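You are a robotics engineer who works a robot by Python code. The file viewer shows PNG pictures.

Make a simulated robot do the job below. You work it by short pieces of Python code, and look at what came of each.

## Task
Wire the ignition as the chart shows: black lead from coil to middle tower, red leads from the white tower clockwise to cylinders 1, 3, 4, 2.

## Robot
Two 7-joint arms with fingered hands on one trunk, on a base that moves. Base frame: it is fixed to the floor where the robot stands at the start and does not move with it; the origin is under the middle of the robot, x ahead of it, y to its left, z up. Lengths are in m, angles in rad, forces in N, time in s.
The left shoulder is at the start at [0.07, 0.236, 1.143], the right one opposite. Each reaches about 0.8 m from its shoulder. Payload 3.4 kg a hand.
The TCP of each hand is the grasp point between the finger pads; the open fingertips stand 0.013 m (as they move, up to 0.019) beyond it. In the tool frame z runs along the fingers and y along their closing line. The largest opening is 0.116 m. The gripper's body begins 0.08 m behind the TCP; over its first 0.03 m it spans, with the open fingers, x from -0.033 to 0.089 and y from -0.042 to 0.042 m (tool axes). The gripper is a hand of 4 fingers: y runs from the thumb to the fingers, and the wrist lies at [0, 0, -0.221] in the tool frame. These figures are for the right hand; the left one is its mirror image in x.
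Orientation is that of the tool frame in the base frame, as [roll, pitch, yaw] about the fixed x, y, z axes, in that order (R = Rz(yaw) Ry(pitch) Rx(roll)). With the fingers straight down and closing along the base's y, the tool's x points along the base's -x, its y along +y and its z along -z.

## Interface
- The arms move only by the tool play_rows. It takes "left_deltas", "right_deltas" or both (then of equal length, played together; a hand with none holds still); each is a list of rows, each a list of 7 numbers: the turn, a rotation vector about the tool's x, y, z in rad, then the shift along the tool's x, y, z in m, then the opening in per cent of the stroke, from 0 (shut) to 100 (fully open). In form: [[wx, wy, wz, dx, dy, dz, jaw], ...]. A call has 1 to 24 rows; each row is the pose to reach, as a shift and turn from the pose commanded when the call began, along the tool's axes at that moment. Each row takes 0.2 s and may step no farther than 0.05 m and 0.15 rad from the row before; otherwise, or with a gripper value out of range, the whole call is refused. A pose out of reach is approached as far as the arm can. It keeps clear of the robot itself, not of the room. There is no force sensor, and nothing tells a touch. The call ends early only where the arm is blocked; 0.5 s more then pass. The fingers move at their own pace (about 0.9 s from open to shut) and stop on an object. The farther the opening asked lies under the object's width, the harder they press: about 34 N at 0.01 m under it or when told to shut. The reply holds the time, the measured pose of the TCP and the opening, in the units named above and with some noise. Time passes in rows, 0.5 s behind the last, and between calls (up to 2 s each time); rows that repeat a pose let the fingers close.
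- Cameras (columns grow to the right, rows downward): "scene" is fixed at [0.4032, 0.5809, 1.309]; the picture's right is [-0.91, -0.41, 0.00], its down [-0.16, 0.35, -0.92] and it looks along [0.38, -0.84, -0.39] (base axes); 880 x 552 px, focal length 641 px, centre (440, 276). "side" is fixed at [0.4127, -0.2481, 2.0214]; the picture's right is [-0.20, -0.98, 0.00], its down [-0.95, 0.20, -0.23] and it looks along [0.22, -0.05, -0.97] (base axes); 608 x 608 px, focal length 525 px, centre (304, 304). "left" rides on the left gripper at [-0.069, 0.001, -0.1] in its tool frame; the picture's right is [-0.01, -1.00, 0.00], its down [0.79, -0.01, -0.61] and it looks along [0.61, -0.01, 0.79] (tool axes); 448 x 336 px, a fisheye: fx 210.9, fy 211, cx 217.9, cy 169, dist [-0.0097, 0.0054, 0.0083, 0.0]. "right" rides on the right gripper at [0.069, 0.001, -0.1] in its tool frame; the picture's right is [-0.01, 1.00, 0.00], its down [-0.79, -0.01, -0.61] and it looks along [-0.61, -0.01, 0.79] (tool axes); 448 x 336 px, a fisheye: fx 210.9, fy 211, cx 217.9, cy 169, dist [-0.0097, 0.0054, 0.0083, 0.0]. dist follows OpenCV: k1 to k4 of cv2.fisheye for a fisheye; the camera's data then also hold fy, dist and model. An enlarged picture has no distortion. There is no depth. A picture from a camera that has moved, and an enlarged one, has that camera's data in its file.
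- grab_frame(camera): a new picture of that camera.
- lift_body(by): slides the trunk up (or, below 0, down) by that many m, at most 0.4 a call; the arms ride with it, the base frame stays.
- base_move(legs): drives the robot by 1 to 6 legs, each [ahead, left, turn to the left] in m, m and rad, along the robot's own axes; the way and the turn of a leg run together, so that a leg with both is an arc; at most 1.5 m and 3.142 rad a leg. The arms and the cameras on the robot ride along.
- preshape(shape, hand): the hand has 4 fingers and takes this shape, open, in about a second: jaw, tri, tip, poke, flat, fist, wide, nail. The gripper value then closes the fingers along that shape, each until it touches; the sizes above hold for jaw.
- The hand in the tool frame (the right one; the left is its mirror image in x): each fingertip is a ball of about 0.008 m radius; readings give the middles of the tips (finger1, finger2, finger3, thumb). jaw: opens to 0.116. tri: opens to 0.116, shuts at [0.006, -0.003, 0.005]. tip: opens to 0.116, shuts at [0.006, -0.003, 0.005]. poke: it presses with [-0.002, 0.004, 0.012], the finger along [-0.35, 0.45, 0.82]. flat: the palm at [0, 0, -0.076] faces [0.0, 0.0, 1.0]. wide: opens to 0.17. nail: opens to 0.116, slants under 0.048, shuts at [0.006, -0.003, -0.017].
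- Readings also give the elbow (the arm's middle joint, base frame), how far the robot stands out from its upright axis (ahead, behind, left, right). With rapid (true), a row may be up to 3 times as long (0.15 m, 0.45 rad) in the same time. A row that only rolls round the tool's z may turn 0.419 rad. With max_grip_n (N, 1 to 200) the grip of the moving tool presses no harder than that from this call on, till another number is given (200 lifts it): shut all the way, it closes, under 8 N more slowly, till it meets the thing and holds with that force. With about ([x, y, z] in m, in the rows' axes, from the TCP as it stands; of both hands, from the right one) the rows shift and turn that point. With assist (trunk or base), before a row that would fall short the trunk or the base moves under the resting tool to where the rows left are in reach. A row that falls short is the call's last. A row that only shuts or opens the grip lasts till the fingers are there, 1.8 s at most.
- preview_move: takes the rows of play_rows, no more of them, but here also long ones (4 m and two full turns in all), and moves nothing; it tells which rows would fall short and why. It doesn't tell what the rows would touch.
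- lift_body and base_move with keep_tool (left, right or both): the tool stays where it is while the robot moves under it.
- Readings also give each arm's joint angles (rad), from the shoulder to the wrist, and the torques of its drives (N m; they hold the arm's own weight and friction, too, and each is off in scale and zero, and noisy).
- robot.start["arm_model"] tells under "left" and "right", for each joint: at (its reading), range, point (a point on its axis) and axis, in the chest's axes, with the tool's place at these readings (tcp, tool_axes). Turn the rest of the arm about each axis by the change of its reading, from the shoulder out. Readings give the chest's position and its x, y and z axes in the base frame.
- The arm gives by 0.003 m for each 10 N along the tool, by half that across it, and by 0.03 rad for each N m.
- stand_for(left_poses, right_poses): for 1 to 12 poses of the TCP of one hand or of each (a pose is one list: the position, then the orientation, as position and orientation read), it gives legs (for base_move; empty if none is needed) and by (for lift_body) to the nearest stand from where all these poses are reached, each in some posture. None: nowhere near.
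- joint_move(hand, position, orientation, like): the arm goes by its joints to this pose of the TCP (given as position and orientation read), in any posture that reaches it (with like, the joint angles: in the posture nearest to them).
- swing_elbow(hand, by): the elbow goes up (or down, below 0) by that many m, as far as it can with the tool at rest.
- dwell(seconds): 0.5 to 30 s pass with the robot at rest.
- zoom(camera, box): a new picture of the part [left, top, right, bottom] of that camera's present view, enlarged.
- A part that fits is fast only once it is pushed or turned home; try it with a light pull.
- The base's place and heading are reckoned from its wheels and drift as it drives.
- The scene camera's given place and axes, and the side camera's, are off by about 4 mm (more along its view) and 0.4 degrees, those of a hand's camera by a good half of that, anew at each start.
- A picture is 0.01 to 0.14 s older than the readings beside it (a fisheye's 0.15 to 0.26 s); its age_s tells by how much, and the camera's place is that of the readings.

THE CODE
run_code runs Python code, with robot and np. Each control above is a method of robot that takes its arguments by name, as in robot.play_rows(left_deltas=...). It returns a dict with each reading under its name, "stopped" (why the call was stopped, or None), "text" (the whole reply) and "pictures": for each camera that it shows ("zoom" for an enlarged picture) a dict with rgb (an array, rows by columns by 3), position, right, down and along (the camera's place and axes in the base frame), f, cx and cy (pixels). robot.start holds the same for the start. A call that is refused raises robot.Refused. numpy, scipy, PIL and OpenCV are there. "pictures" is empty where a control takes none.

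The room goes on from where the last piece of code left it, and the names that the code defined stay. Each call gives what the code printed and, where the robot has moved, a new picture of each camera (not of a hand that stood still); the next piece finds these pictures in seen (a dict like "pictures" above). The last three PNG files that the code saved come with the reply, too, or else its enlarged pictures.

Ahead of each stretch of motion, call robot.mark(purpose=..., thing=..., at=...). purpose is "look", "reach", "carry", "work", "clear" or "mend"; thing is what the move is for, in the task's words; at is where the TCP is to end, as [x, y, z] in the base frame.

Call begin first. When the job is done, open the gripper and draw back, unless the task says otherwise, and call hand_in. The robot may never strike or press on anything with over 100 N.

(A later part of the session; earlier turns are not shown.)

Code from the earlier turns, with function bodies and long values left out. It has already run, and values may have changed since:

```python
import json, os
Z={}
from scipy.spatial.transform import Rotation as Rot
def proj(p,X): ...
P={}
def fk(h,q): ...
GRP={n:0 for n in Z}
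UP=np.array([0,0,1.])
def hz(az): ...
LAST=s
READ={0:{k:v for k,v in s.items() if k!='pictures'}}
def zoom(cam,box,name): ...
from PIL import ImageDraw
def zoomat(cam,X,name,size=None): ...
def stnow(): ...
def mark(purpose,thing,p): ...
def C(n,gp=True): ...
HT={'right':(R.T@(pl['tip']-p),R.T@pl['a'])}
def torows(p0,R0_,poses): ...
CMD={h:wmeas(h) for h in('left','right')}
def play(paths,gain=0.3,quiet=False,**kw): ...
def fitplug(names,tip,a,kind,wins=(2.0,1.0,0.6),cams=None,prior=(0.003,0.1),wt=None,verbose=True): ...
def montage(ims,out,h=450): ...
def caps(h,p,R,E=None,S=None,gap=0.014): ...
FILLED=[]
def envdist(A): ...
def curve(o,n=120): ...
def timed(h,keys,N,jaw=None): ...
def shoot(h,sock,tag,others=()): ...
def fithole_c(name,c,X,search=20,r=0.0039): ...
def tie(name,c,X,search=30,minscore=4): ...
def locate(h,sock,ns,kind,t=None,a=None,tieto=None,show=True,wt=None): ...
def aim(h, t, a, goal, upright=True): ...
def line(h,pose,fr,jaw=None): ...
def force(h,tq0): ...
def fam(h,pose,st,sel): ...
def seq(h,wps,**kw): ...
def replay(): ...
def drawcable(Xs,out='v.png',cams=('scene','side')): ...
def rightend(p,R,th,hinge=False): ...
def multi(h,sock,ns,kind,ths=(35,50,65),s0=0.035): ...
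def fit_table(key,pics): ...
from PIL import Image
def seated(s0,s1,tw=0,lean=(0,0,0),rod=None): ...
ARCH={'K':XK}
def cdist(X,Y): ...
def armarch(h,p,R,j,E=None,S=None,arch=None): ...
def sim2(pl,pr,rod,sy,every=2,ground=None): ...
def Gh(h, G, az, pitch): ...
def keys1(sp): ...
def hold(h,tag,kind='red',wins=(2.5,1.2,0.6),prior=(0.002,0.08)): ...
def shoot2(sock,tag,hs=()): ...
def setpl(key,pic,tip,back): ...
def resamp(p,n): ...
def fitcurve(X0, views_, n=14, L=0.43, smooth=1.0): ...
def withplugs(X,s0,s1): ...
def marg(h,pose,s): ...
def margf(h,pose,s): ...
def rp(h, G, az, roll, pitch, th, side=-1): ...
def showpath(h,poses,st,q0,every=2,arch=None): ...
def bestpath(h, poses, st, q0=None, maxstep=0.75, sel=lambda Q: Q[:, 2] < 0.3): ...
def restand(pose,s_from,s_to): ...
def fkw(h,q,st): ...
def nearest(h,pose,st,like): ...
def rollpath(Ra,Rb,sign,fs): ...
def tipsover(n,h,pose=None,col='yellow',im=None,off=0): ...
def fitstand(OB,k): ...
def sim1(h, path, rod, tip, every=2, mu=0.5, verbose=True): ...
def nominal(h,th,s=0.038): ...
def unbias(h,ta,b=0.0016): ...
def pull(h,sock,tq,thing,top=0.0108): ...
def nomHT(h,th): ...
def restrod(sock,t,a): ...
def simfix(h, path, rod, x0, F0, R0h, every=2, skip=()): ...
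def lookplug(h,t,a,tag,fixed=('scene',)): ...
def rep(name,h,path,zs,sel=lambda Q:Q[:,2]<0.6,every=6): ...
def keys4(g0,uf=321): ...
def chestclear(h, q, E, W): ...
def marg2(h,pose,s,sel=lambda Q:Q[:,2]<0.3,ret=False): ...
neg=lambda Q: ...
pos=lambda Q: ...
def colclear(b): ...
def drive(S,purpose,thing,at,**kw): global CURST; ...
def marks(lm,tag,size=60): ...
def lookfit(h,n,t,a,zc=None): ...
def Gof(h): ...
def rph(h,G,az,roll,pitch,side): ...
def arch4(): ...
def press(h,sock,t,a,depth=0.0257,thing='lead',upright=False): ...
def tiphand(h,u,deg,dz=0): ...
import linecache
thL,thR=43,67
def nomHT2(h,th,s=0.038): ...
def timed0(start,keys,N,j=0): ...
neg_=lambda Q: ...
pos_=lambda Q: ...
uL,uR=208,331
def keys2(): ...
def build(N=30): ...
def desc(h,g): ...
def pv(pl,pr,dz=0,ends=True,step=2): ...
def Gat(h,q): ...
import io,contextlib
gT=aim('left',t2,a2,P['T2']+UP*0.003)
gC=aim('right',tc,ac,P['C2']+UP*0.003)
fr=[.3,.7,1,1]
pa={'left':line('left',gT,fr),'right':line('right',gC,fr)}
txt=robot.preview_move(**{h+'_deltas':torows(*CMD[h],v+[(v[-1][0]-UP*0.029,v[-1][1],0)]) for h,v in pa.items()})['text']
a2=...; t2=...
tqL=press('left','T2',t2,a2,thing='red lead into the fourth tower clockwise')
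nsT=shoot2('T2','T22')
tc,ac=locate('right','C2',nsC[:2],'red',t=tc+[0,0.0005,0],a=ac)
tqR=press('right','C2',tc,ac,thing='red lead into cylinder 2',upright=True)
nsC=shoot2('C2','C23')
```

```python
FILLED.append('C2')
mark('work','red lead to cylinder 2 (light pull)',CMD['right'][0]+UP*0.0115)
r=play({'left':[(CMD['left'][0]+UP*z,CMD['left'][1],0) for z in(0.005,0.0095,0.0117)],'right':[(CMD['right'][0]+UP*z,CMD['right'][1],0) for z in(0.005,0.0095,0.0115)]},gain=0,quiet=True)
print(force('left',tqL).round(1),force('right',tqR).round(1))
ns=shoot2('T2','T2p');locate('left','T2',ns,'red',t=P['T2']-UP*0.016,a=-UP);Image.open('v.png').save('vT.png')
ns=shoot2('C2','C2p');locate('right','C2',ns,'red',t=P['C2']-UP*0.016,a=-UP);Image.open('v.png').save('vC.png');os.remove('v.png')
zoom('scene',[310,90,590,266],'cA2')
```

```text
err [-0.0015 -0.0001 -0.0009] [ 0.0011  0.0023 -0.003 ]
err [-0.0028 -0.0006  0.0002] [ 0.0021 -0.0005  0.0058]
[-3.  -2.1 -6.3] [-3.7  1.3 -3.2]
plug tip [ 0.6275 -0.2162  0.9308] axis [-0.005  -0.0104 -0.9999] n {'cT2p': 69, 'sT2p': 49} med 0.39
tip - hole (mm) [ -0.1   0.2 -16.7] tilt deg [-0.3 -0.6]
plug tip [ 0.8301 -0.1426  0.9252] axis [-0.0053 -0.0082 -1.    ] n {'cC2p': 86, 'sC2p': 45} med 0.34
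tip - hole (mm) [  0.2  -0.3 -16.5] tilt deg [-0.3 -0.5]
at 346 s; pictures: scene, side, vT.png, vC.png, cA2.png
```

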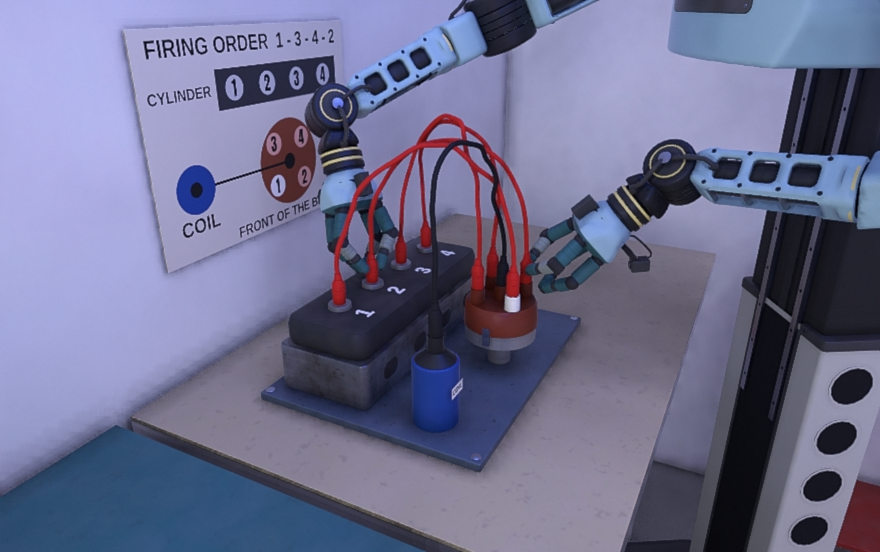

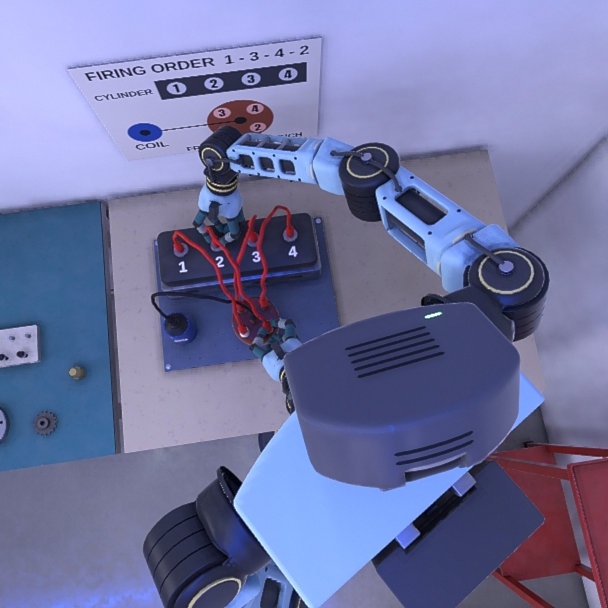

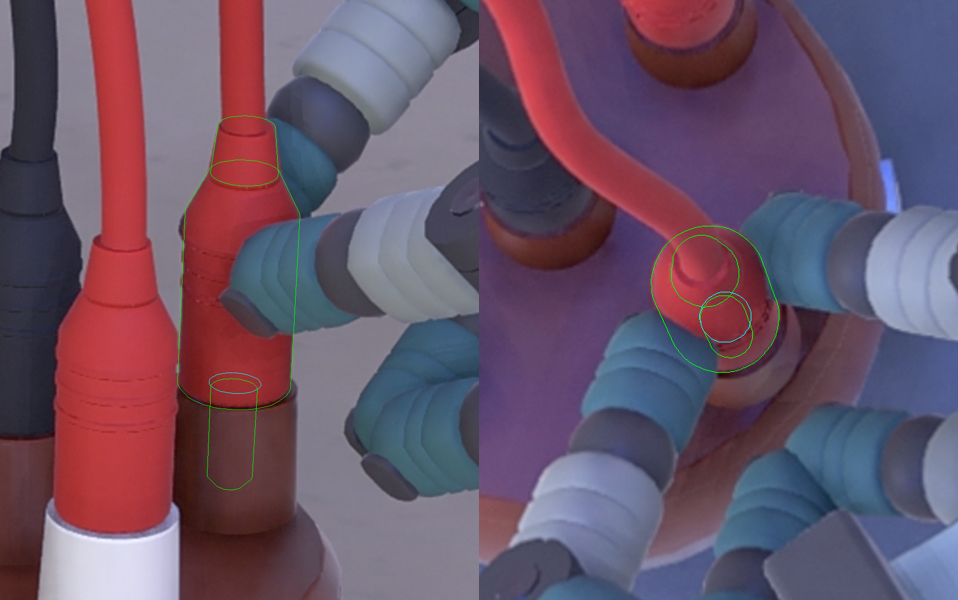

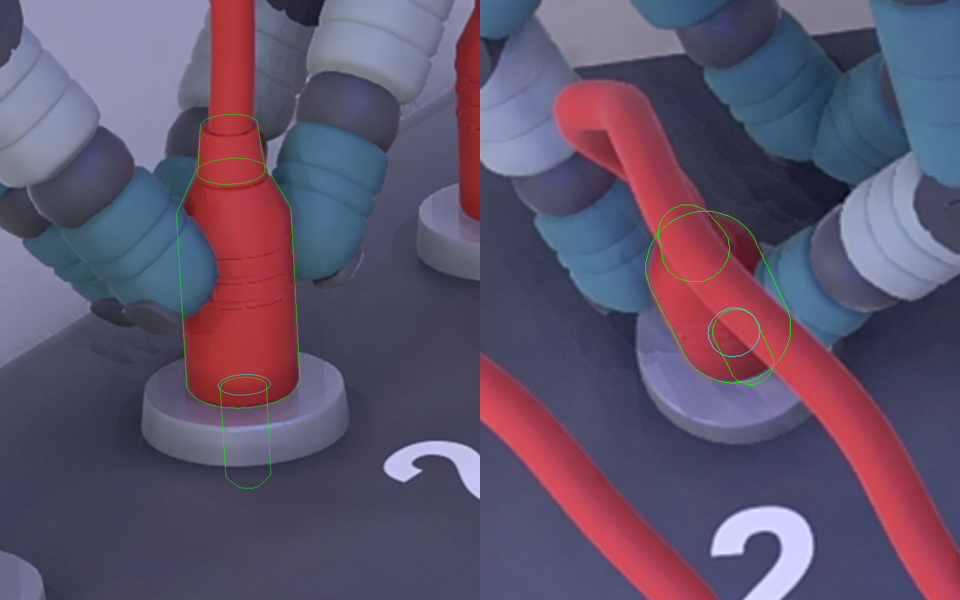

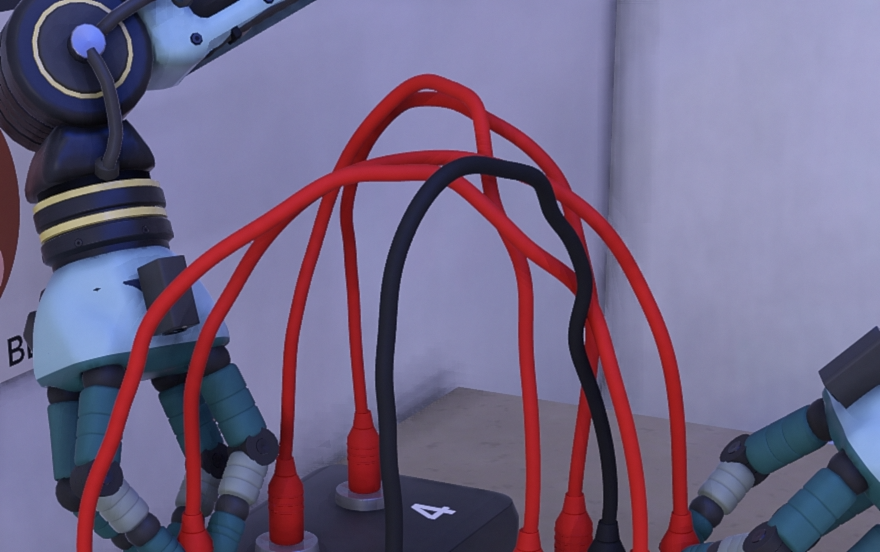

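```python
o,r_=seated('T2','C2');X2=curve(o);ARCH['2']=X2[:np.where(X2[:,2]>0.984)[0][-1]+1]
st=stnow();pL,RL_=CMD['left'];pR,RR_=CMD['right'];ul,ur=hz(uL),hz(uR)
kL=[(0.10,pL+ul*0.012+UP*0.003,RL_),(0.24,pL+ul*0.040+UP*0.008,RL_),(0.6,*rp('left',[0.545,-0.232,0.965],198,0,73,thL,1)),(1,*rp('left',[0.49,-0.205,0.94],185,0,55,thL,1))]
kR=[(0.09,pR+ur*0.011+UP*0.010,RR_),(0.21,pR+ur*0.028+UP*0.040,RR_),(0.37,*rp('right',[0.876,-0.185,1.065],331,0,80,thR,-1)),(0.55,*rp('right',[0.886,-0.28,1.10],326,0,74,thR,-1)),(0.77,*rp('right',[0.86,-0.41,1.095],318,0,70,thR,-1)),(1,*rp('right',[0.79,-0.53,1.06],305,0,67,thR,-1))]
N=17
ol=[(pL,RL_,21)]+timed('left',kL,N,jaw=[(0.001,21),(0.3,22),(0.8,80),(1,100)])
orr=[(pR,RR_,22)]+timed('right',kR,N,jaw=[(0.001,22),(0.68,22),(1,100)])
o=showpath('left',ol,st,LAST['left_joint angles'],every=2);o=showpath('right',orr,st,LAST['right_joint angles'],every=1)
print(robot.preview_move(left_deltas=torows(*CMD['left'],ol),right_deltas=torows(*CMD['right'],orr))['text'][:500])
```

```text
left max step 0.014 0.060
right max step 0.042 0.077
0 [ 0.612 -0.219  0.961] ([-0.6, 0.1, -0.9, 2.0, -1.0, -0.9, -0.5], 0.52, 0.03, [0.18, -0.16, 1.16]) (-0.0029, 'tip', 'plugT2') (0.01, 'tip', '2')
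2 [ 0.602 -0.225  0.964] ([-0.6, 0.1, -0.9, 2.0, -1.0, -0.9, -0.5], 0.53, 0.02, [0.17, -0.16, 1.16]) (0.0014, 'tip', 'plugT2') (0.011, 'tip', '2')
4 [ 0.58  -0.238  0.968] ([-0.6, 0.2, -0.9, 2.0, -1.1, -0.9, -0.4], 0.51, 0.04, [0.15, -0.16, 1.17]) (0.0229, 'tip', 'plugT2') (0.029, 'tip', '2')
6 [ 0.561 -0.238  0.967] ([-0.7, 0.2, -0.9, 2.1, -1.0, -1.0, -0.6], 0.44, 0.07, [0.15, -0.15, 1.17]) (0.0375, 'tip', 'plugT2') (0.044, 'tip', '2')
8 [ 0.544 -0.238  0.964] ([-0.6, 0.2, -1.0, 2.1, -0.9, -1.1, -0.7], 0.39, 0.06, [0.15, -0.14, 1.17]) (0.0535, 'tip', 'plugT2') (0.061, 'tip', '2')
10 [ 0.527 -0.238  0.96 ] ([-0.6, 0.2, -1.0, 2.2, -0.8, -1.2, -0.8], 0.36, 0.05, [0.15, -0.14, 1.17]) (0.0702, 'tip', 'plugT2') (0.079, 'tip', '2')
12 [ 0.51  -0.234  0.955] ([-0.6, 0.3, -0.9, 2.2, -0.6, -1.3, -0.9], 0.31, 0.06, [0.14, -0.13, 1.17]) (0.0838, 'tip', 'cap') (0.098, 'tip', '2')
14 [ 0.492 -0.224  0.949] ([-0.6, 0.3, -0.9, 2.2, -0.5, -1.3, -1.0], 0.26, 0.07, [0.14, -0.12, 1.17]) (0.098, 'tip', 'cap') (0.114, 'box', '2')
16 [ 0.474 -0.21   0.943] ([-0.7, 0.3, -0.8, 2.3, -0.4, -1.4, -1.1], 0.23, 0.07, [0.13, -0.12, 1.18]) (0.1072, 'tip', 'table') (0.12, 'box', '2')
17 [ 0.47  -0.207  0.941] ([-0.7, 0.3, -0.8, 2.3, -0.3, -1.4, -1.2], 0.23, 0.03, [0.13, -0.12, 1.18]) (0.1061, 'tip', 'table') (0.122, 'box', '2')
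0 [ 0.848 -0.153  0.964] ([1.1, 0.2, -1.6, 0.6, -1.3, 1.2, -0.3], 0.57, 0.04, [0.74, -0.42, 1.29]) (0.0017, 'tip', 'plugC2') (0.01, 'prox', '3')
1 [ 0.852 -0.155  0.967] ([1.2, 0.2, -1.6, 0.6, -1.3, 1.2, -0.3], 0.57, 0.01, [0.74, -0.42, 1.29]) (0.0025, 'tip', 'plugC2') (0.009, 'prox', '3')
2 [ 0.859 -0.159  0.975] ([1.2, 0.2, -1.6, 0.6, -1.3, 1.2, -0.3], 0.59, 0.02, [0.75, -0.43, 1.29]) (0.0073, 'tip', 'plugC2') (0.006, 'prox', '3')
3 [ 0.866 -0.163  0.989] ([1.2, 0.2, -1.6, 0.7, -1.3, 1.3, -0.3], 0.62, 0.03, [0.75, -0.43, 1.3]) (0.0175, 'tip', 'plugC2') (0.007, 'prox', '3')
4 [ 0.874 -0.168  1.008] ([1.2, 0.3, -1.6, 0.7, -1.3, 1.3, -0.2], 0.66, 0.06, [0.76, -0.44, 1.31]) (0.0199, 'wrist', 'wall') (0.012, 'prox', '3')
5 [ 0.883 -0.176  1.033] ([1.3, 0.3, -1.6, 0.9, -1.4, 1.3, -0.1], 0.7, 0.14, [0.77, -0.46, 1.32]) (0.0235, 'wrist', 'wall') (0.02, 'prox', '3')
6 [ 0.891 -0.189  1.058] ([1.3, 0.4, -1.6, 1.0, -1.4, 1.4, -0.0], 0.66, 0.13, [0.78, -0.47, 1.34]) (0.0277, 'cam', 'wall') (0.031, 'prox', '3')
7 [ 0.896 -0.209  1.077] ([1.4, 0.5, -1.6, 1.1, -1.5, 1.4, 0.1], 0.64, 0.14, [0.78, -0.49, 1.35]) (0.0263, 'cam', 'wall') (0.039, 'prox', '3')
8 [ 0.9   -0.243  1.093] ([1.4, 0.6, -1.6, 1.3, -1.5, 1.4, 0.1], 0.63, 0.17, [0.79, -0.53, 1.37]) (0.0246, 'cam', 'wall') (0.035, 'prox', '4')
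9 [ 0.902 -0.282  1.102] ([1.5, 0.7, -1.7, 1.4, -1.5, 1.4, 0.2], 0.64, 0.15, [0.79, -0.57, 1.38]) (0.0246, 'cam', 'wall') (0.041, 'tip', '4')
10 [ 0.9   -0.318  1.102] ([1.5, 0.9, -1.7, 1.6, -1.5, 1.3, 0.2], 0.66, 0.12, [0.78, -0.6, 1.38]) (0.0278, 'cam', 'wall') (0.048, 'tip', '4')
11 [ 0.893 -0.356  1.102] ([1.6, 1.0, -1.8, 1.7, -1.5, 1.3, 0.3], 0.68, 0.13, [0.77, -0.63, 1.39]) (0.036, 'cam', 'wall') (0.065, 'tip', '4')
12 [ 0.883 -0.395  1.1  ] ([1.6, 1.1, -1.9, 1.8, -1.5, 1.3, 0.3], 0.7, 0.13, [0.75, -0.67, 1.4]) (0.0476, 'cam', 'wall') (0.08, 'tip', '4')
13 [ 0.872 -0.431  1.098] ([1.7, 1.3, -2.0, 1.9, -1.6, 1.3, 0.3], 0.58, 0.12, [0.73, -0.69, 1.4]) (0.0606, 'cam', 'wall') (0.1, 'tip', '4')
14 [ 0.856 -0.466  1.093] ([1.5, 1.4, -1.8, 2.0, -1.7, 1.3, 0.3], 0.5, 0.19, [0.7, -0.72, 1.39]) (0.0782, 'cam', 'wall') (0.121, 'tip', '4')
15 [ 0.836 -0.499  1.083] ([1.9, 1.5, -2.2, 2.1, -1.7, 1.3, 0.4], 0.32, 0.44, [0.67, -0.75, 1.39]) (0.1007, 'cam', 'wall') (0.144, 'tip', '4')
16 [ 0.812 -0.531  1.071] ([1.9, 1.7, -2.2, 2.2, -1.8, 1.3, 0.4], 0.31, 0.17, [0.64, -0.77, 1.38]) (0.1239, 'prox', 'wall') (0.168, 'tip', '4')
17 [ 0.801 -0.546  1.065] ([1.7, 1.8, -2.1, 2.2, -1.8, 1.3, 0.4], 0.28, 0.17, [0.62, -0.78, 1.38]) (0.1329, 'prox', 'wall') (0.179, 'tip', '4')
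every row is in reach
left fingertips at the last pose, as now bent (base frame): [[0.454, -0.216, 0.934], [0.492, -0.225, 0.942], [0.489, -0.201, 0.947], [0.452, -0.207, 0.936]]
right fingertips at the last pose, as now bent (base frame): [[0.81, -0.564, 1.062], [0.786, -0.535, 1.062], [0.807, -0.519, 1.061], [0.818, -0.558, 1.063]]
at 348 s; pictures: scene, side
```

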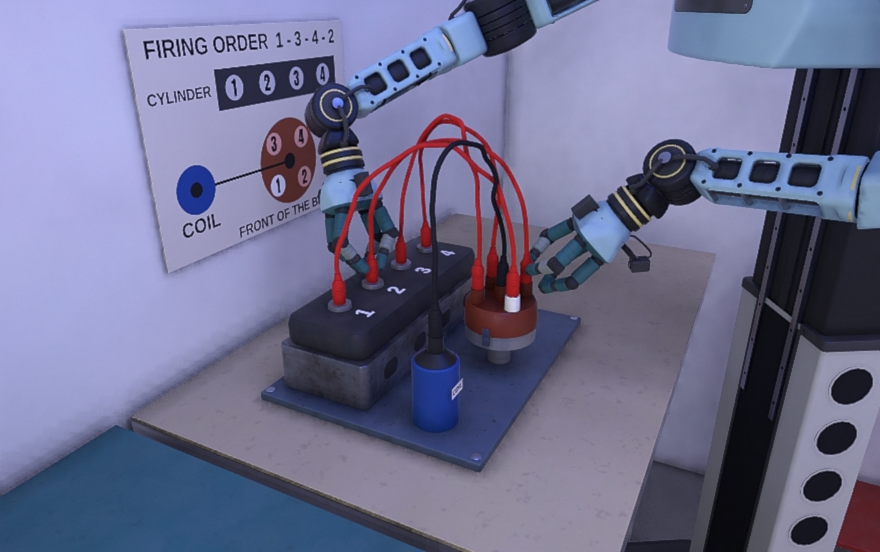

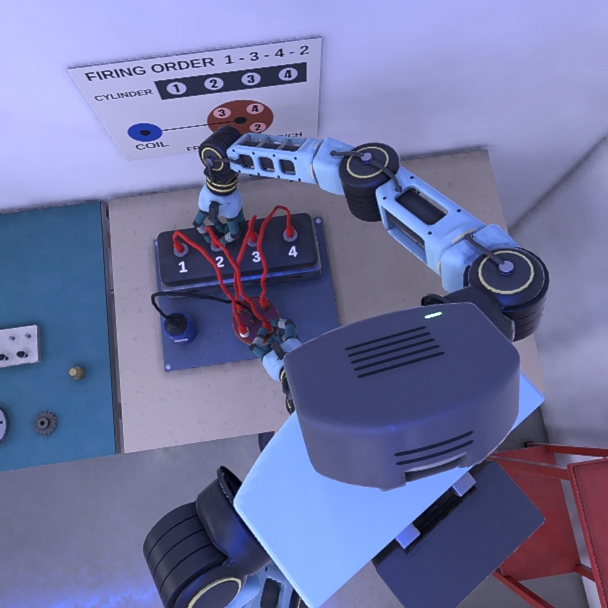

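```python
ol=[(pL,RL_,26)]+timed('left',kL,N,jaw=[(0.001,26),(0.3,26),(0.8,80),(1,100)])
print(envdist(caps('left',pL,RL_,gap=0.023)),armarch('left',pL,RL_,26))
mark('clear','red lead for cylinder 2',orr[-1][0]);r=play({'left':ol+[ol[-1]],'right':orr+[orr[-1]]},gain=0.5)
zoom('scene',[300,190,560,353],'fin_c');zoom('side',[140,190,330,380],'fin_s')
```

```text
left max step 0.014 0.060
(-0.0001, 'tip', 'plugT2') (0.011, 'tip', '2')
err [ 0.0004 -0.0018  0.0009] [ 0.0004  0.0005 -0.0035]
left t 352.5 p [ 0.4709 -0.2085  0.9418] rpy [-3.1412 -0.209   0.0837] gap 0.116 q [-0.709  0.288 -0.747  2.316 -0.358 -1.407 -1.23 ] tq [-1.11, -1.54, -1.72, 5.17, -0.16, -0.06, 0.01] chest z 1.3934
  tips [[-0.0197, 0.0663, 0.0045], [0.0189, 0.0663, 0.0045], [0.0191, -0.0658, 0.0045], [-0.0195, -0.066, 0.0048]]
err [-0.0025 -0.0026  0.0011] [-0.0015  0.0021  0.0006]
right t 352.5 p [ 0.7984 -0.5482  1.0661] rpy [ 3.139   0.     -0.9593] gap 0.1157 q [ 1.389  1.761 -1.789  2.26  -1.803  1.248  0.408] tq [4.2, 0.78, 6.73, 0.87, 0.06, 0.14, 0.01] chest z 1.3934
  tips [[0.0193, 0.0658, 0.0054], [-0.0191, 0.0661, 0.0054], [-0.0192, -0.0663, 0.0047], [0.0193, -0.0665, 0.0045]]
at 353 s; pictures: scene, right, left, side, fin_c.png, fin_s.png
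```

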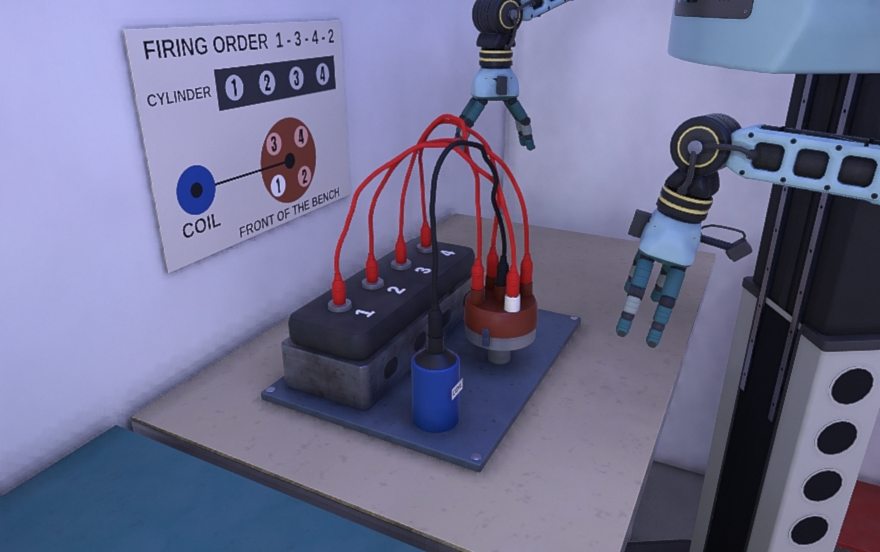

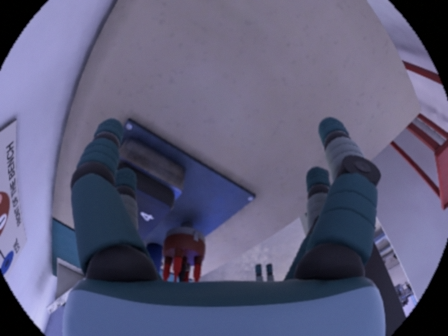

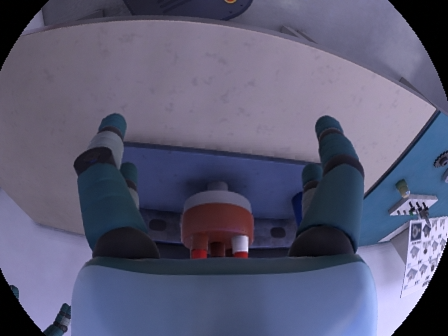

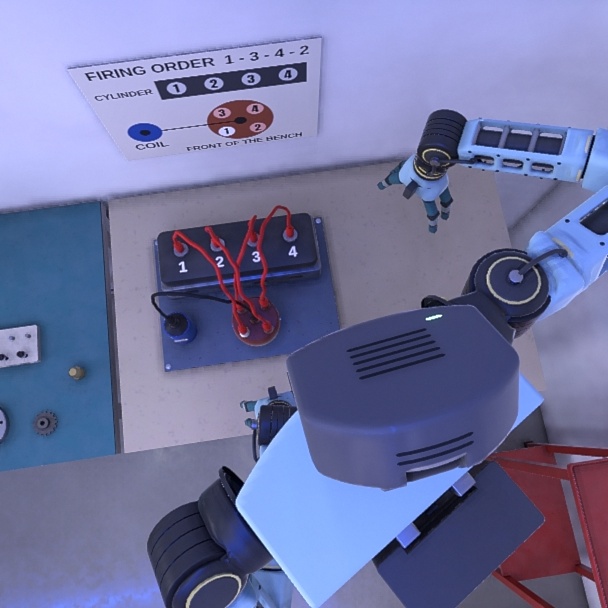

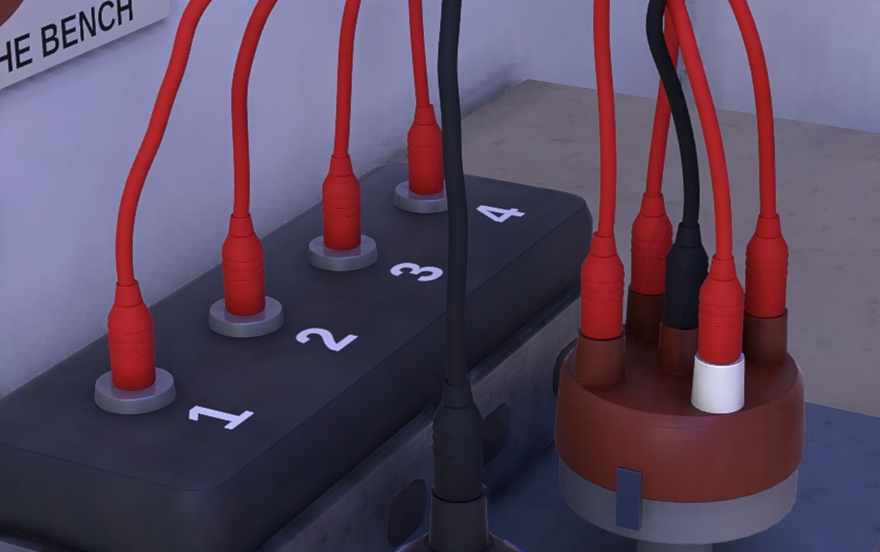

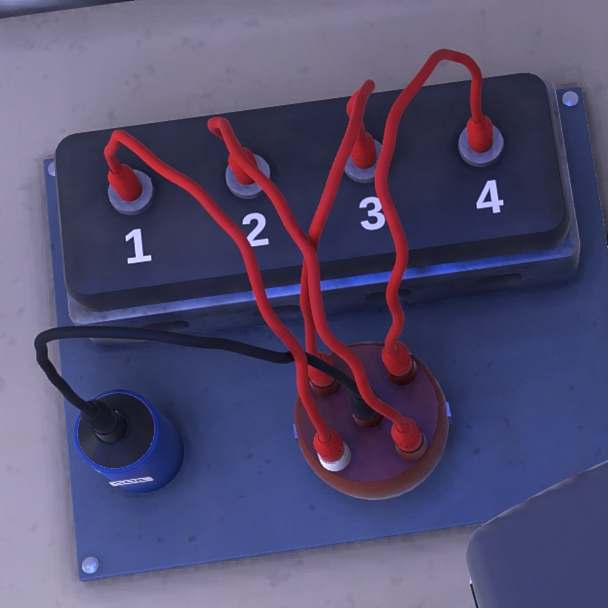

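```python
ims=[]
for s in ['COIL','M','W','C1','T3','C3','T4','C4','T2','C2']:
    ns=shoot2(s,s+'z')
    with contextlib.redirect_stdout(io.StringIO()): t,a=fitplug(ns,P[s]-UP*0.016,-UP,'black' if s in('COIL','M') else 'red',wins=(1.6,0.9,0.5),prior=(0.002,0.1))
    print(s,((t-P[s])*1000).round(1),np.degrees(a[:2]).round(1))
    uv=proj(C(ns[0]),P[s]+UP*0.012);ims.append(Image.fromarray(Z[ns[0]]['rgb']).point(lambda v:min(255,int(v*1.5))).crop((int(uv[0]-80),int(uv[1]-130),int(uv[0]+80),int(uv[1]+110))).resize((320,480)))
im=Image.new('RGB',(1600,960))
for i,q in enumerate(ims): im.paste(q,((i//2)*320,(i%2)*480))
im.save('all.png')
```

```text
COIL [ -0.2  -0.1 -16.8] [-0.5 -0.3]
M [ -0.    0.2 -17. ] [0.4 0.2]
W [  0.3  -0.1 -16.5] [-0.3 -0.1]
C1 [  0.1  -0.1 -16.4] [-0.1  0.2]
T3 [  0.    0.1 -16.7] [-0.2  0.5]
C3 [  0.2  -0.1 -15.9] [0.3 0.2]
T4 [ -0.1  -0.  -16.8] [ 0.  -1.3]
C4 [  0.2  -0.2 -16.3] [-0.4 -0.5]
T2 [  0.   -0.1 -16.8] [-0.  -1.6]
C2 [  0.2  -0.3 -16.4] [-0.3 -0.2]
at 353 s; pictures: all.png
```

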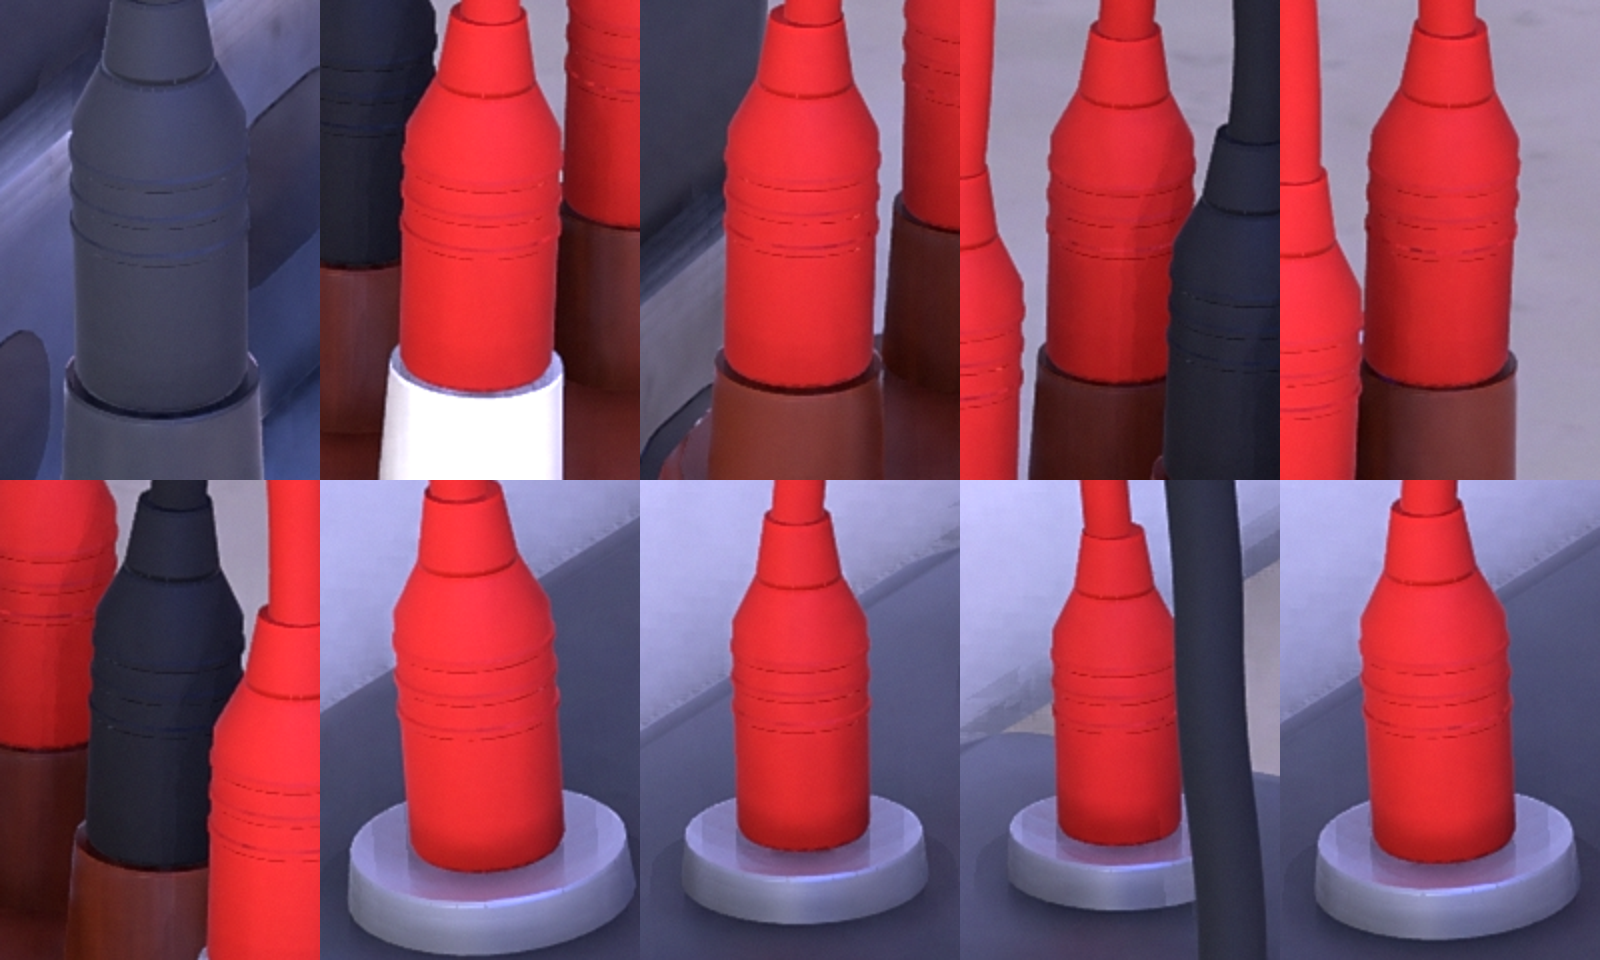

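```python
ims=[]
for s in['C1','C2','C3','C4']:
    acc=[]
    for i in range(4):
        zoomat('scene',P[s]+UP*0.02,'tmp%s'%s);os.remove('tmp%s.png'%s);acc.append(Z['tmp'+s]['rgb'].astype(float))
    n='tmp'+s;Z[n]['rgb']=np.mean(acc,0).astype(np.uint8);c=C(n)
    uv=proj(c,P[s]);sc=np.linalg.norm(P[s]-c['position'])/c['f']
    w=int(0.019/sc);im=Image.fromarray(Z[n]['rgb']).point(lambda v:min(255,int(v*1.5)));box=(int(uv[0]-w),int(uv[1]-w*1.1),int(uv[0]+w),int(uv[1]+w*0.9));k=700/(2*w);im=im.crop(box).resize((700,700),Image.BICUBIC);d=ImageDraw.Draw(im)
    th=np.linspace(0,2*np.pi,48,endpoint=False)
    for rad,col in((0.015,'yellow'),(0.00875,'lime')):
        for q in proj(c,P[s]+rad*np.c_[np.cos(th),np.sin(th),0*th]): x,y=(q+0.0-box[:2])*k;d.ellipse([x-1.5,y-1.5,x+1.5,y+1.5],fill=col)
    ims.append(im)
im=Image.new('RGB',(1400,1400))
for i,q in enumerate(ims): im.paste(q,((i%2)*700,(i//2)*700))
im.save('cyl.png')
```

```text
at 353 s; pictures: cyl.png
```

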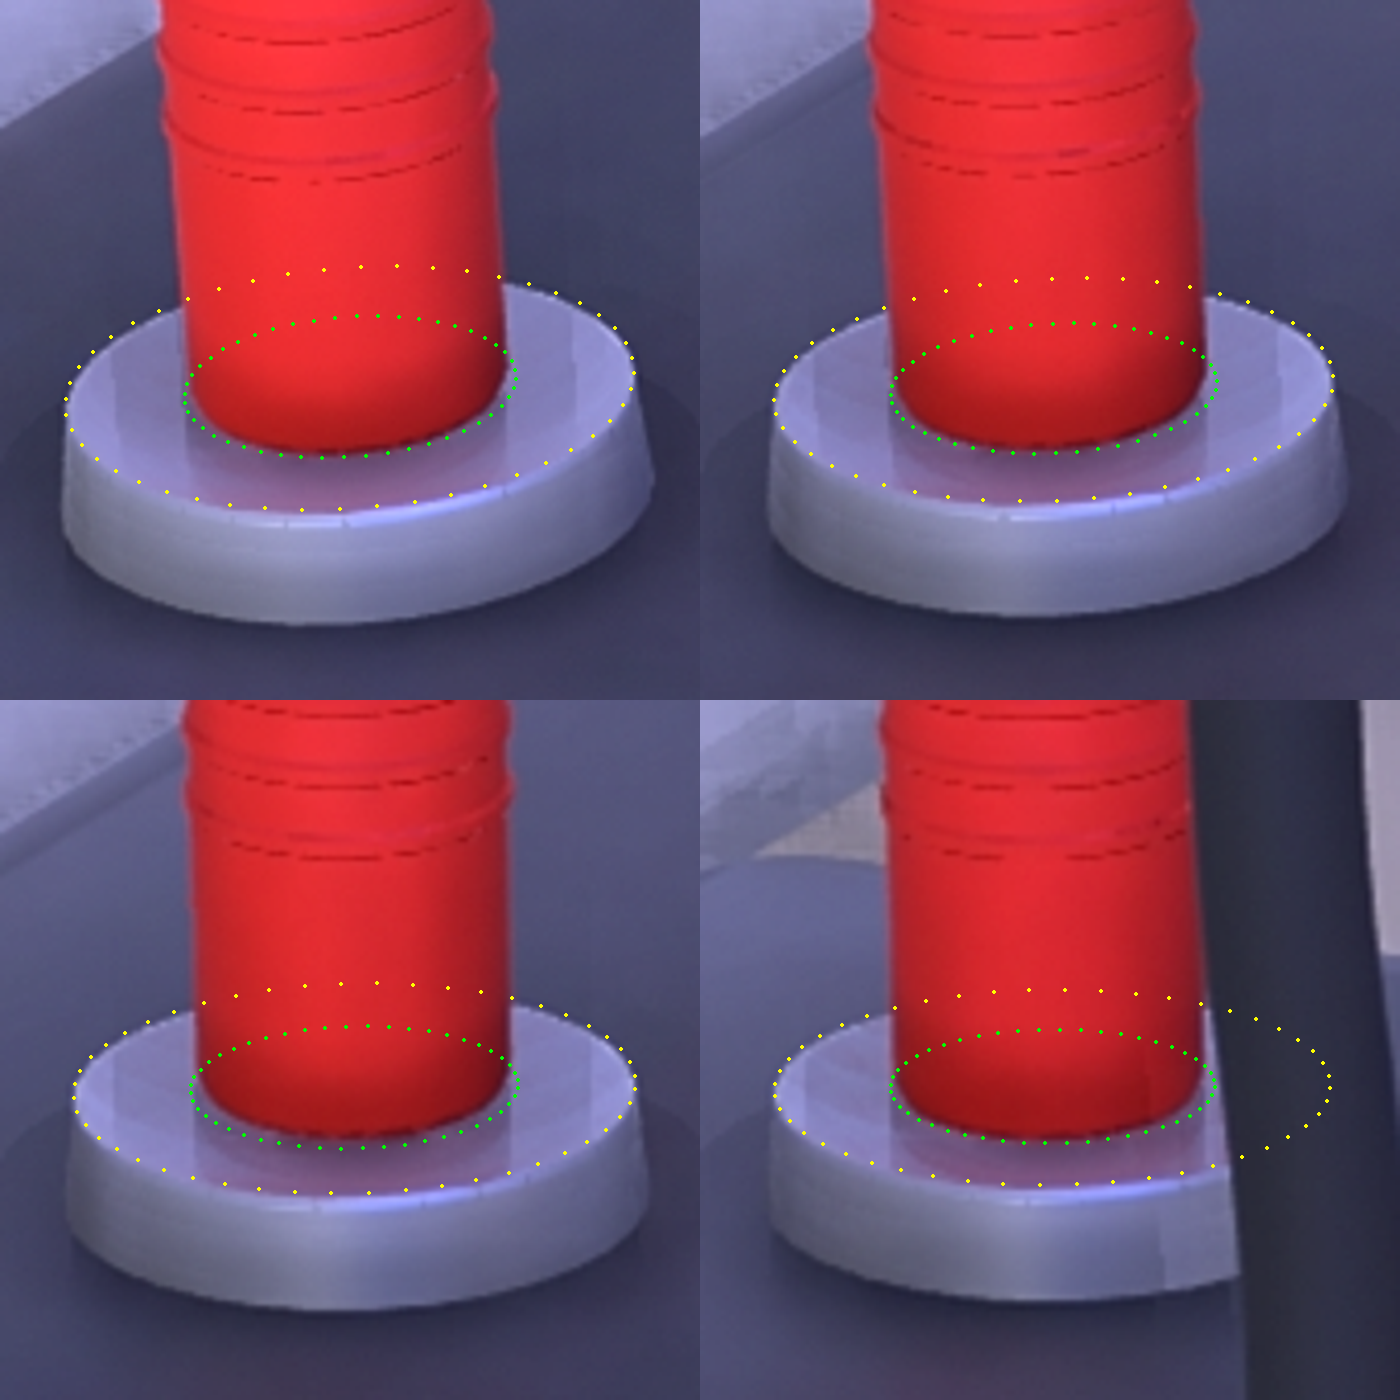

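```python
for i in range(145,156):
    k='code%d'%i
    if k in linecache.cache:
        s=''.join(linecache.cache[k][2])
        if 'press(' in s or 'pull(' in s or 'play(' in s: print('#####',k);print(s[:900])
names=[n for n in Z if 'C3' in n and n[0] in 'cs' and n not in('cC3','sC3','cC3b')];print([(n,GRP[n]) for n in names])
for n in names:
    if n[0]=='c' and 's'+n[1:] in Z:
        with contextlib.redirect_stdout(io.StringIO()): t,a=fitplug([n,'s'+n[1:]],P['C3']-UP*0.016,-UP,'red',wins=(1.6,0.9,0.5),prior=(0.002,0.1))
        print(n,GRP[n],((t-P['C3'])*1000).round(2))
ks=sorted(set(GRP[n] for n in names if GRP[n]<70));k0=ks[0]
for k in range(k0,ks[-1]+2):
    r0=READ[k];q=np.array(r0['right_joint angles']);pp,RR,pts,ax=fk('right',q);J=np.cross(ax,pp-pts)
    print(k,r0.get('time'),np.round(r0['right_position'],4),-np.linalg.lstsq(J,np.array(r0['right_joint torques'])-np.array(READ[k0]['right_joint torques']),rcond=None)[0].round(1))
```

```text
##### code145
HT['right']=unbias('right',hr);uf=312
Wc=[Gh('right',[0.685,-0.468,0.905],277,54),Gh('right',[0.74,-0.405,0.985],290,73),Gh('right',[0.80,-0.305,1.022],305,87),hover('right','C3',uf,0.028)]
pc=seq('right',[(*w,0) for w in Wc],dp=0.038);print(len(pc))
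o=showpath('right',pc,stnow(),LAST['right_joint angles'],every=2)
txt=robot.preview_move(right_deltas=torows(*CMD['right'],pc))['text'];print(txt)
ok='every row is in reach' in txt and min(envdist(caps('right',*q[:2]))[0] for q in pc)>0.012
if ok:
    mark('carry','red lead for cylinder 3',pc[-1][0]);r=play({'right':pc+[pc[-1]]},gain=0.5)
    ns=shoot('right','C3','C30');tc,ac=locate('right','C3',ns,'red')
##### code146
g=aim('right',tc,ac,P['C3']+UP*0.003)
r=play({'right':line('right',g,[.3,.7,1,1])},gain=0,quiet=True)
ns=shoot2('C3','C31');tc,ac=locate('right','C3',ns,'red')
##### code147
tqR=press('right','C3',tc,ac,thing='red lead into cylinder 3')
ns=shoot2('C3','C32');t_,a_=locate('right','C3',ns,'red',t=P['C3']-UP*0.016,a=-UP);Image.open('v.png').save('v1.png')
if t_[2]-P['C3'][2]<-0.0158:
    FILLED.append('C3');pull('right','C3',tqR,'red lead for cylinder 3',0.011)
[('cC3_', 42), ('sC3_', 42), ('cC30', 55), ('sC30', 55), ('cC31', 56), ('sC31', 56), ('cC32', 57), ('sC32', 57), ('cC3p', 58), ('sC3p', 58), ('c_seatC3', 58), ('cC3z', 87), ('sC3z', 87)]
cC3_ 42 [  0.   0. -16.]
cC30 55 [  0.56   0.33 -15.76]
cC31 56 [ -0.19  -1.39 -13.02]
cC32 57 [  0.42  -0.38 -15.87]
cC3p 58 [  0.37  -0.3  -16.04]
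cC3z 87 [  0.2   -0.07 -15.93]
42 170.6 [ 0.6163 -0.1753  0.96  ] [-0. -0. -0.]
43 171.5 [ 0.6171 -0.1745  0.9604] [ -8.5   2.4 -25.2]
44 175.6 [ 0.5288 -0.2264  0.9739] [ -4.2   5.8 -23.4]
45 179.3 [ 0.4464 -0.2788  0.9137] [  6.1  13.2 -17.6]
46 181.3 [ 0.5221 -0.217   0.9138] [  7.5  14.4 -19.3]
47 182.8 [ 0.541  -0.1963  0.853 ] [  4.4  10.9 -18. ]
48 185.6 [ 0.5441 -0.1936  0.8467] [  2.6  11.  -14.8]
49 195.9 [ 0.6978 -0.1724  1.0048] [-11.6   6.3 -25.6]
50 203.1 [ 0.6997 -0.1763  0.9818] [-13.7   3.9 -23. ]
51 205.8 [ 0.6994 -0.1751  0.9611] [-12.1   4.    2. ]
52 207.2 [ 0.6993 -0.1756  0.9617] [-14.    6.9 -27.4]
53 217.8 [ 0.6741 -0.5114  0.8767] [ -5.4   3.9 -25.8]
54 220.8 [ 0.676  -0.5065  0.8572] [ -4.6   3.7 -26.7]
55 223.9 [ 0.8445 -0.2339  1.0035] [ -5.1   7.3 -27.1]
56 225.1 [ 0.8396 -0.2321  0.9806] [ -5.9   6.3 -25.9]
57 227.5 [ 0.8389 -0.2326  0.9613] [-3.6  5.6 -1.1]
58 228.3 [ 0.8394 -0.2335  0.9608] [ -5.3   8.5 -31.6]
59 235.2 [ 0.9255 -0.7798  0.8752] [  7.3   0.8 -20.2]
at 353 s; pictures: none, as the robot has not moved
```

```python
for k in sorted(READ):
    r0=READ[k]
    for h in('left','right'):
        if h+'_position' not in r0 or k<36: continue
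        p=np.array(r0[h+'_position']);R=Rot.from_euler('xyz',r0[h+'_orientation']).as_matrix();T=p+np.array(r0[h+'_fingertips'])@R.T
        if p[0]>0.8 and p[2]<0.97 and p[1]>-0.36: print(k,r0['time'],h,p.round(3),np.sort(T[:,2]).round(4))
ims=[]
for n in['cC32','cC42','cC43','cC23']:
    s={'cC32':'C3','cC23':'C2'}.get(n,'C4');uv=proj(C(n),P[s]+UP*0.008);ims.append(Image.fromarray(Z[n]['rgb']).point(lambda v:min(255,int(v*1.6))).crop((int(uv[0]-150),int(uv[1]-90),int(uv[0]+90),int(uv[1]+70))).resize((720,480),Image.BICUBIC))
im=Image.new('RGB',(1440,960))
for i,q in enumerate(ims): im.paste(q,((i%2)*720,(i//2)*480))
im.save('cmp.png')
```

```text
42 170.6 left [ 0.829 -0.045  0.958] [0.9471 0.9485 0.9623 0.9631]
43 171.5 left [ 0.828 -0.044  0.96 ] [0.9494 0.9507 0.9643 0.9649]
57 227.5 right [ 0.839 -0.233  0.961] [0.9491 0.9499 0.966  0.9664]
58 228.3 right [ 0.839 -0.234  0.961] [0.9488 0.949  0.9653 0.9658]
72 275.0 right [ 0.837 -0.313  0.96 ] [0.9486 0.9489 0.9669 0.9676]
73 276.0 right [ 0.837 -0.313  0.961] [0.9507 0.9509 0.9652 0.9658]
74 277.0 right [ 0.839 -0.314  0.962] [0.9523 0.9525 0.9663 0.9663]
75 277.6 right [ 0.839 -0.314  0.962] [0.9524 0.9526 0.9663 0.9663]
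85 339.2 right [ 0.845 -0.151  0.962] [0.9499 0.9509 0.9663 0.9675]
86 340.6 right [ 0.845 -0.151  0.964] [0.9526 0.9535 0.9676 0.9684]
at 353 s; pictures: cmp.png
```

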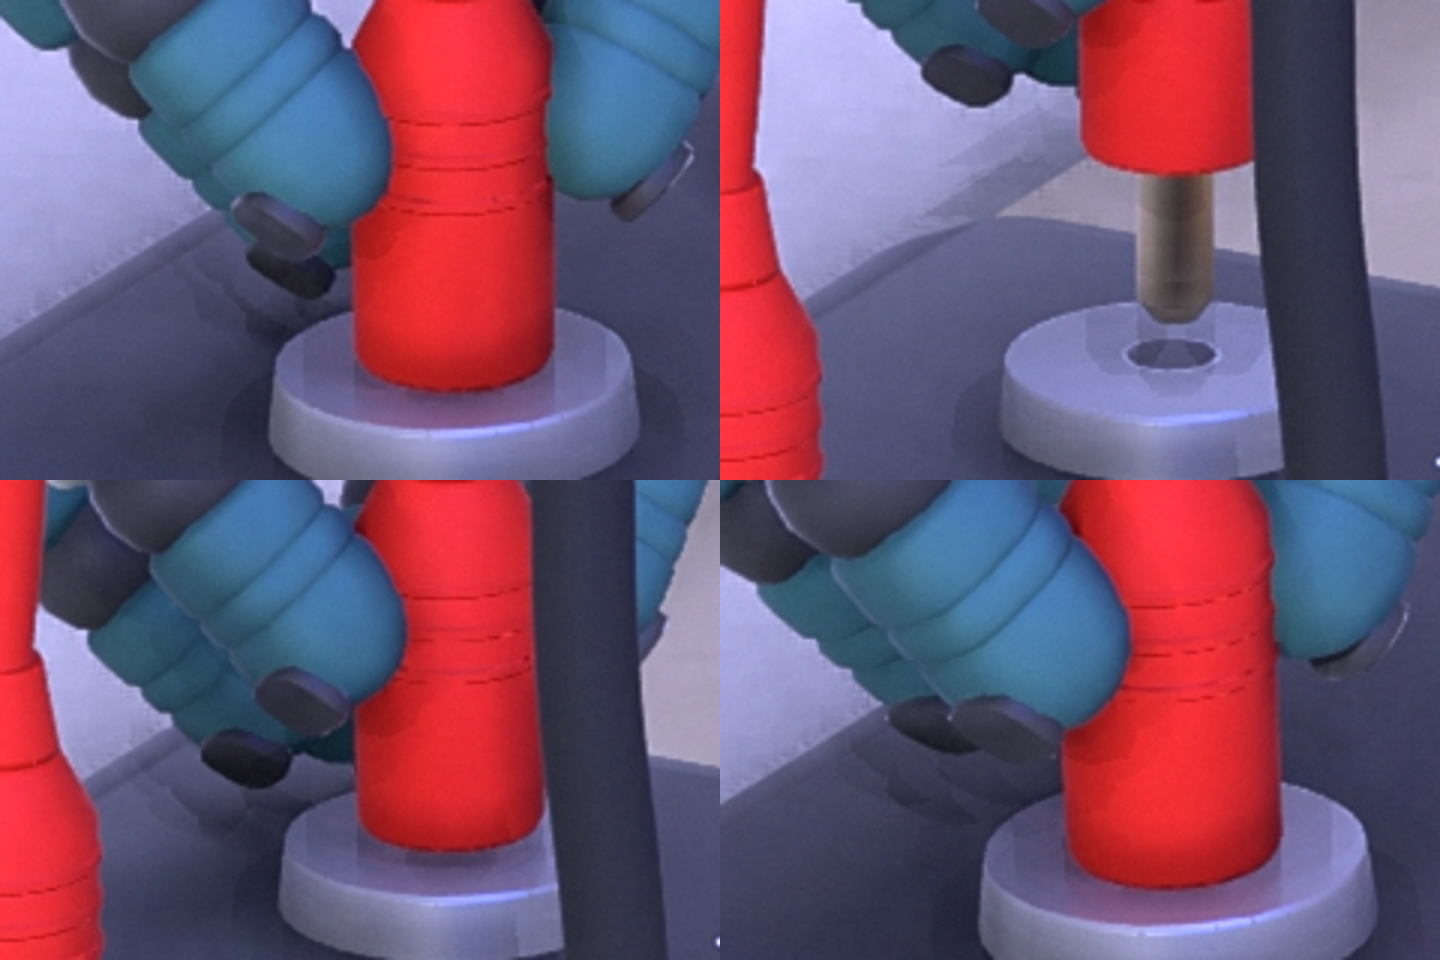

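```python
def frc(h,k,k0):
    q=np.array(READ[k][h+'_joint angles']);pp,RR,pts,ax=fk(h,q);J=np.cross(ax,pp-pts)
    return -np.linalg.lstsq(J,np.array(READ[k][h+'_joint torques'])-np.array(READ[k0][h+'_joint torques']),rcond=None)[0]
for k in range(24,29): print(k,np.round(READ[k]['left_position'],4),frc('left',k,24).round(1))
for n in['c21','c22','cCOILz']:
    with contextlib.redirect_stdout(io.StringIO()): t,a=fitplug([n,'s'+n[1:]],P['COIL']-UP*0.0155,-UP,'black',wins=(2,0.9,0.5),prior=(0.002,0.1))
    print(n,((t-P['COIL'])*1000).round(2))
for n in['cC43','cC44','cC4p']:
    with contextlib.redirect_stdout(io.StringIO()): t,a=fitplug([n,'s'+n[1:]],P['C4']-UP*0.0155,-UP,'red',wins=(2,0.9,0.5),prior=(0.002,0.1))
    print(n,((t-P['C4'])*1000).round(2))
ns=[n for n in('l21b','l22b','l23b','l24b') if n in Z];print([(n,GRP[n]) for n in ns])
montage([Image.fromarray(Z[n]['rgb']).point(lambda v:min(255,int(v*2))) for n in ns],'v.png',448)
```

```text
24 [ 0.6648 -0.0194  0.9819] [-0. -0. -0.]
25 [ 0.666  -0.0192  0.9638] [-1.7  2.6 16.2]
26 [ 0.6654 -0.0196  0.961 ] [-2.5  2.  14.4]
27 [ 0.6652 -0.0193  0.9612] [ 0.4 -0.1 17. ]
28 [ 0.6665 -0.0191  0.9616] [-2.2  1.2 -2.7]
c21 [ -0.21   1.84 -13.13]
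c22 [ -1.31   1.19 -17.09]
cCOILz [ -0.21   0.05 -16.98]
cC43 [  0.36  -0.27 -14.8 ]
cC44 [  0.31  -0.45 -16.35]
cC4p [  0.26  -0.38 -16.35]
[('l21b', 25), ('l22b', 26), ('l23b', 27), ('l24b', 28)]
at 353 s; pictures: v.png
```

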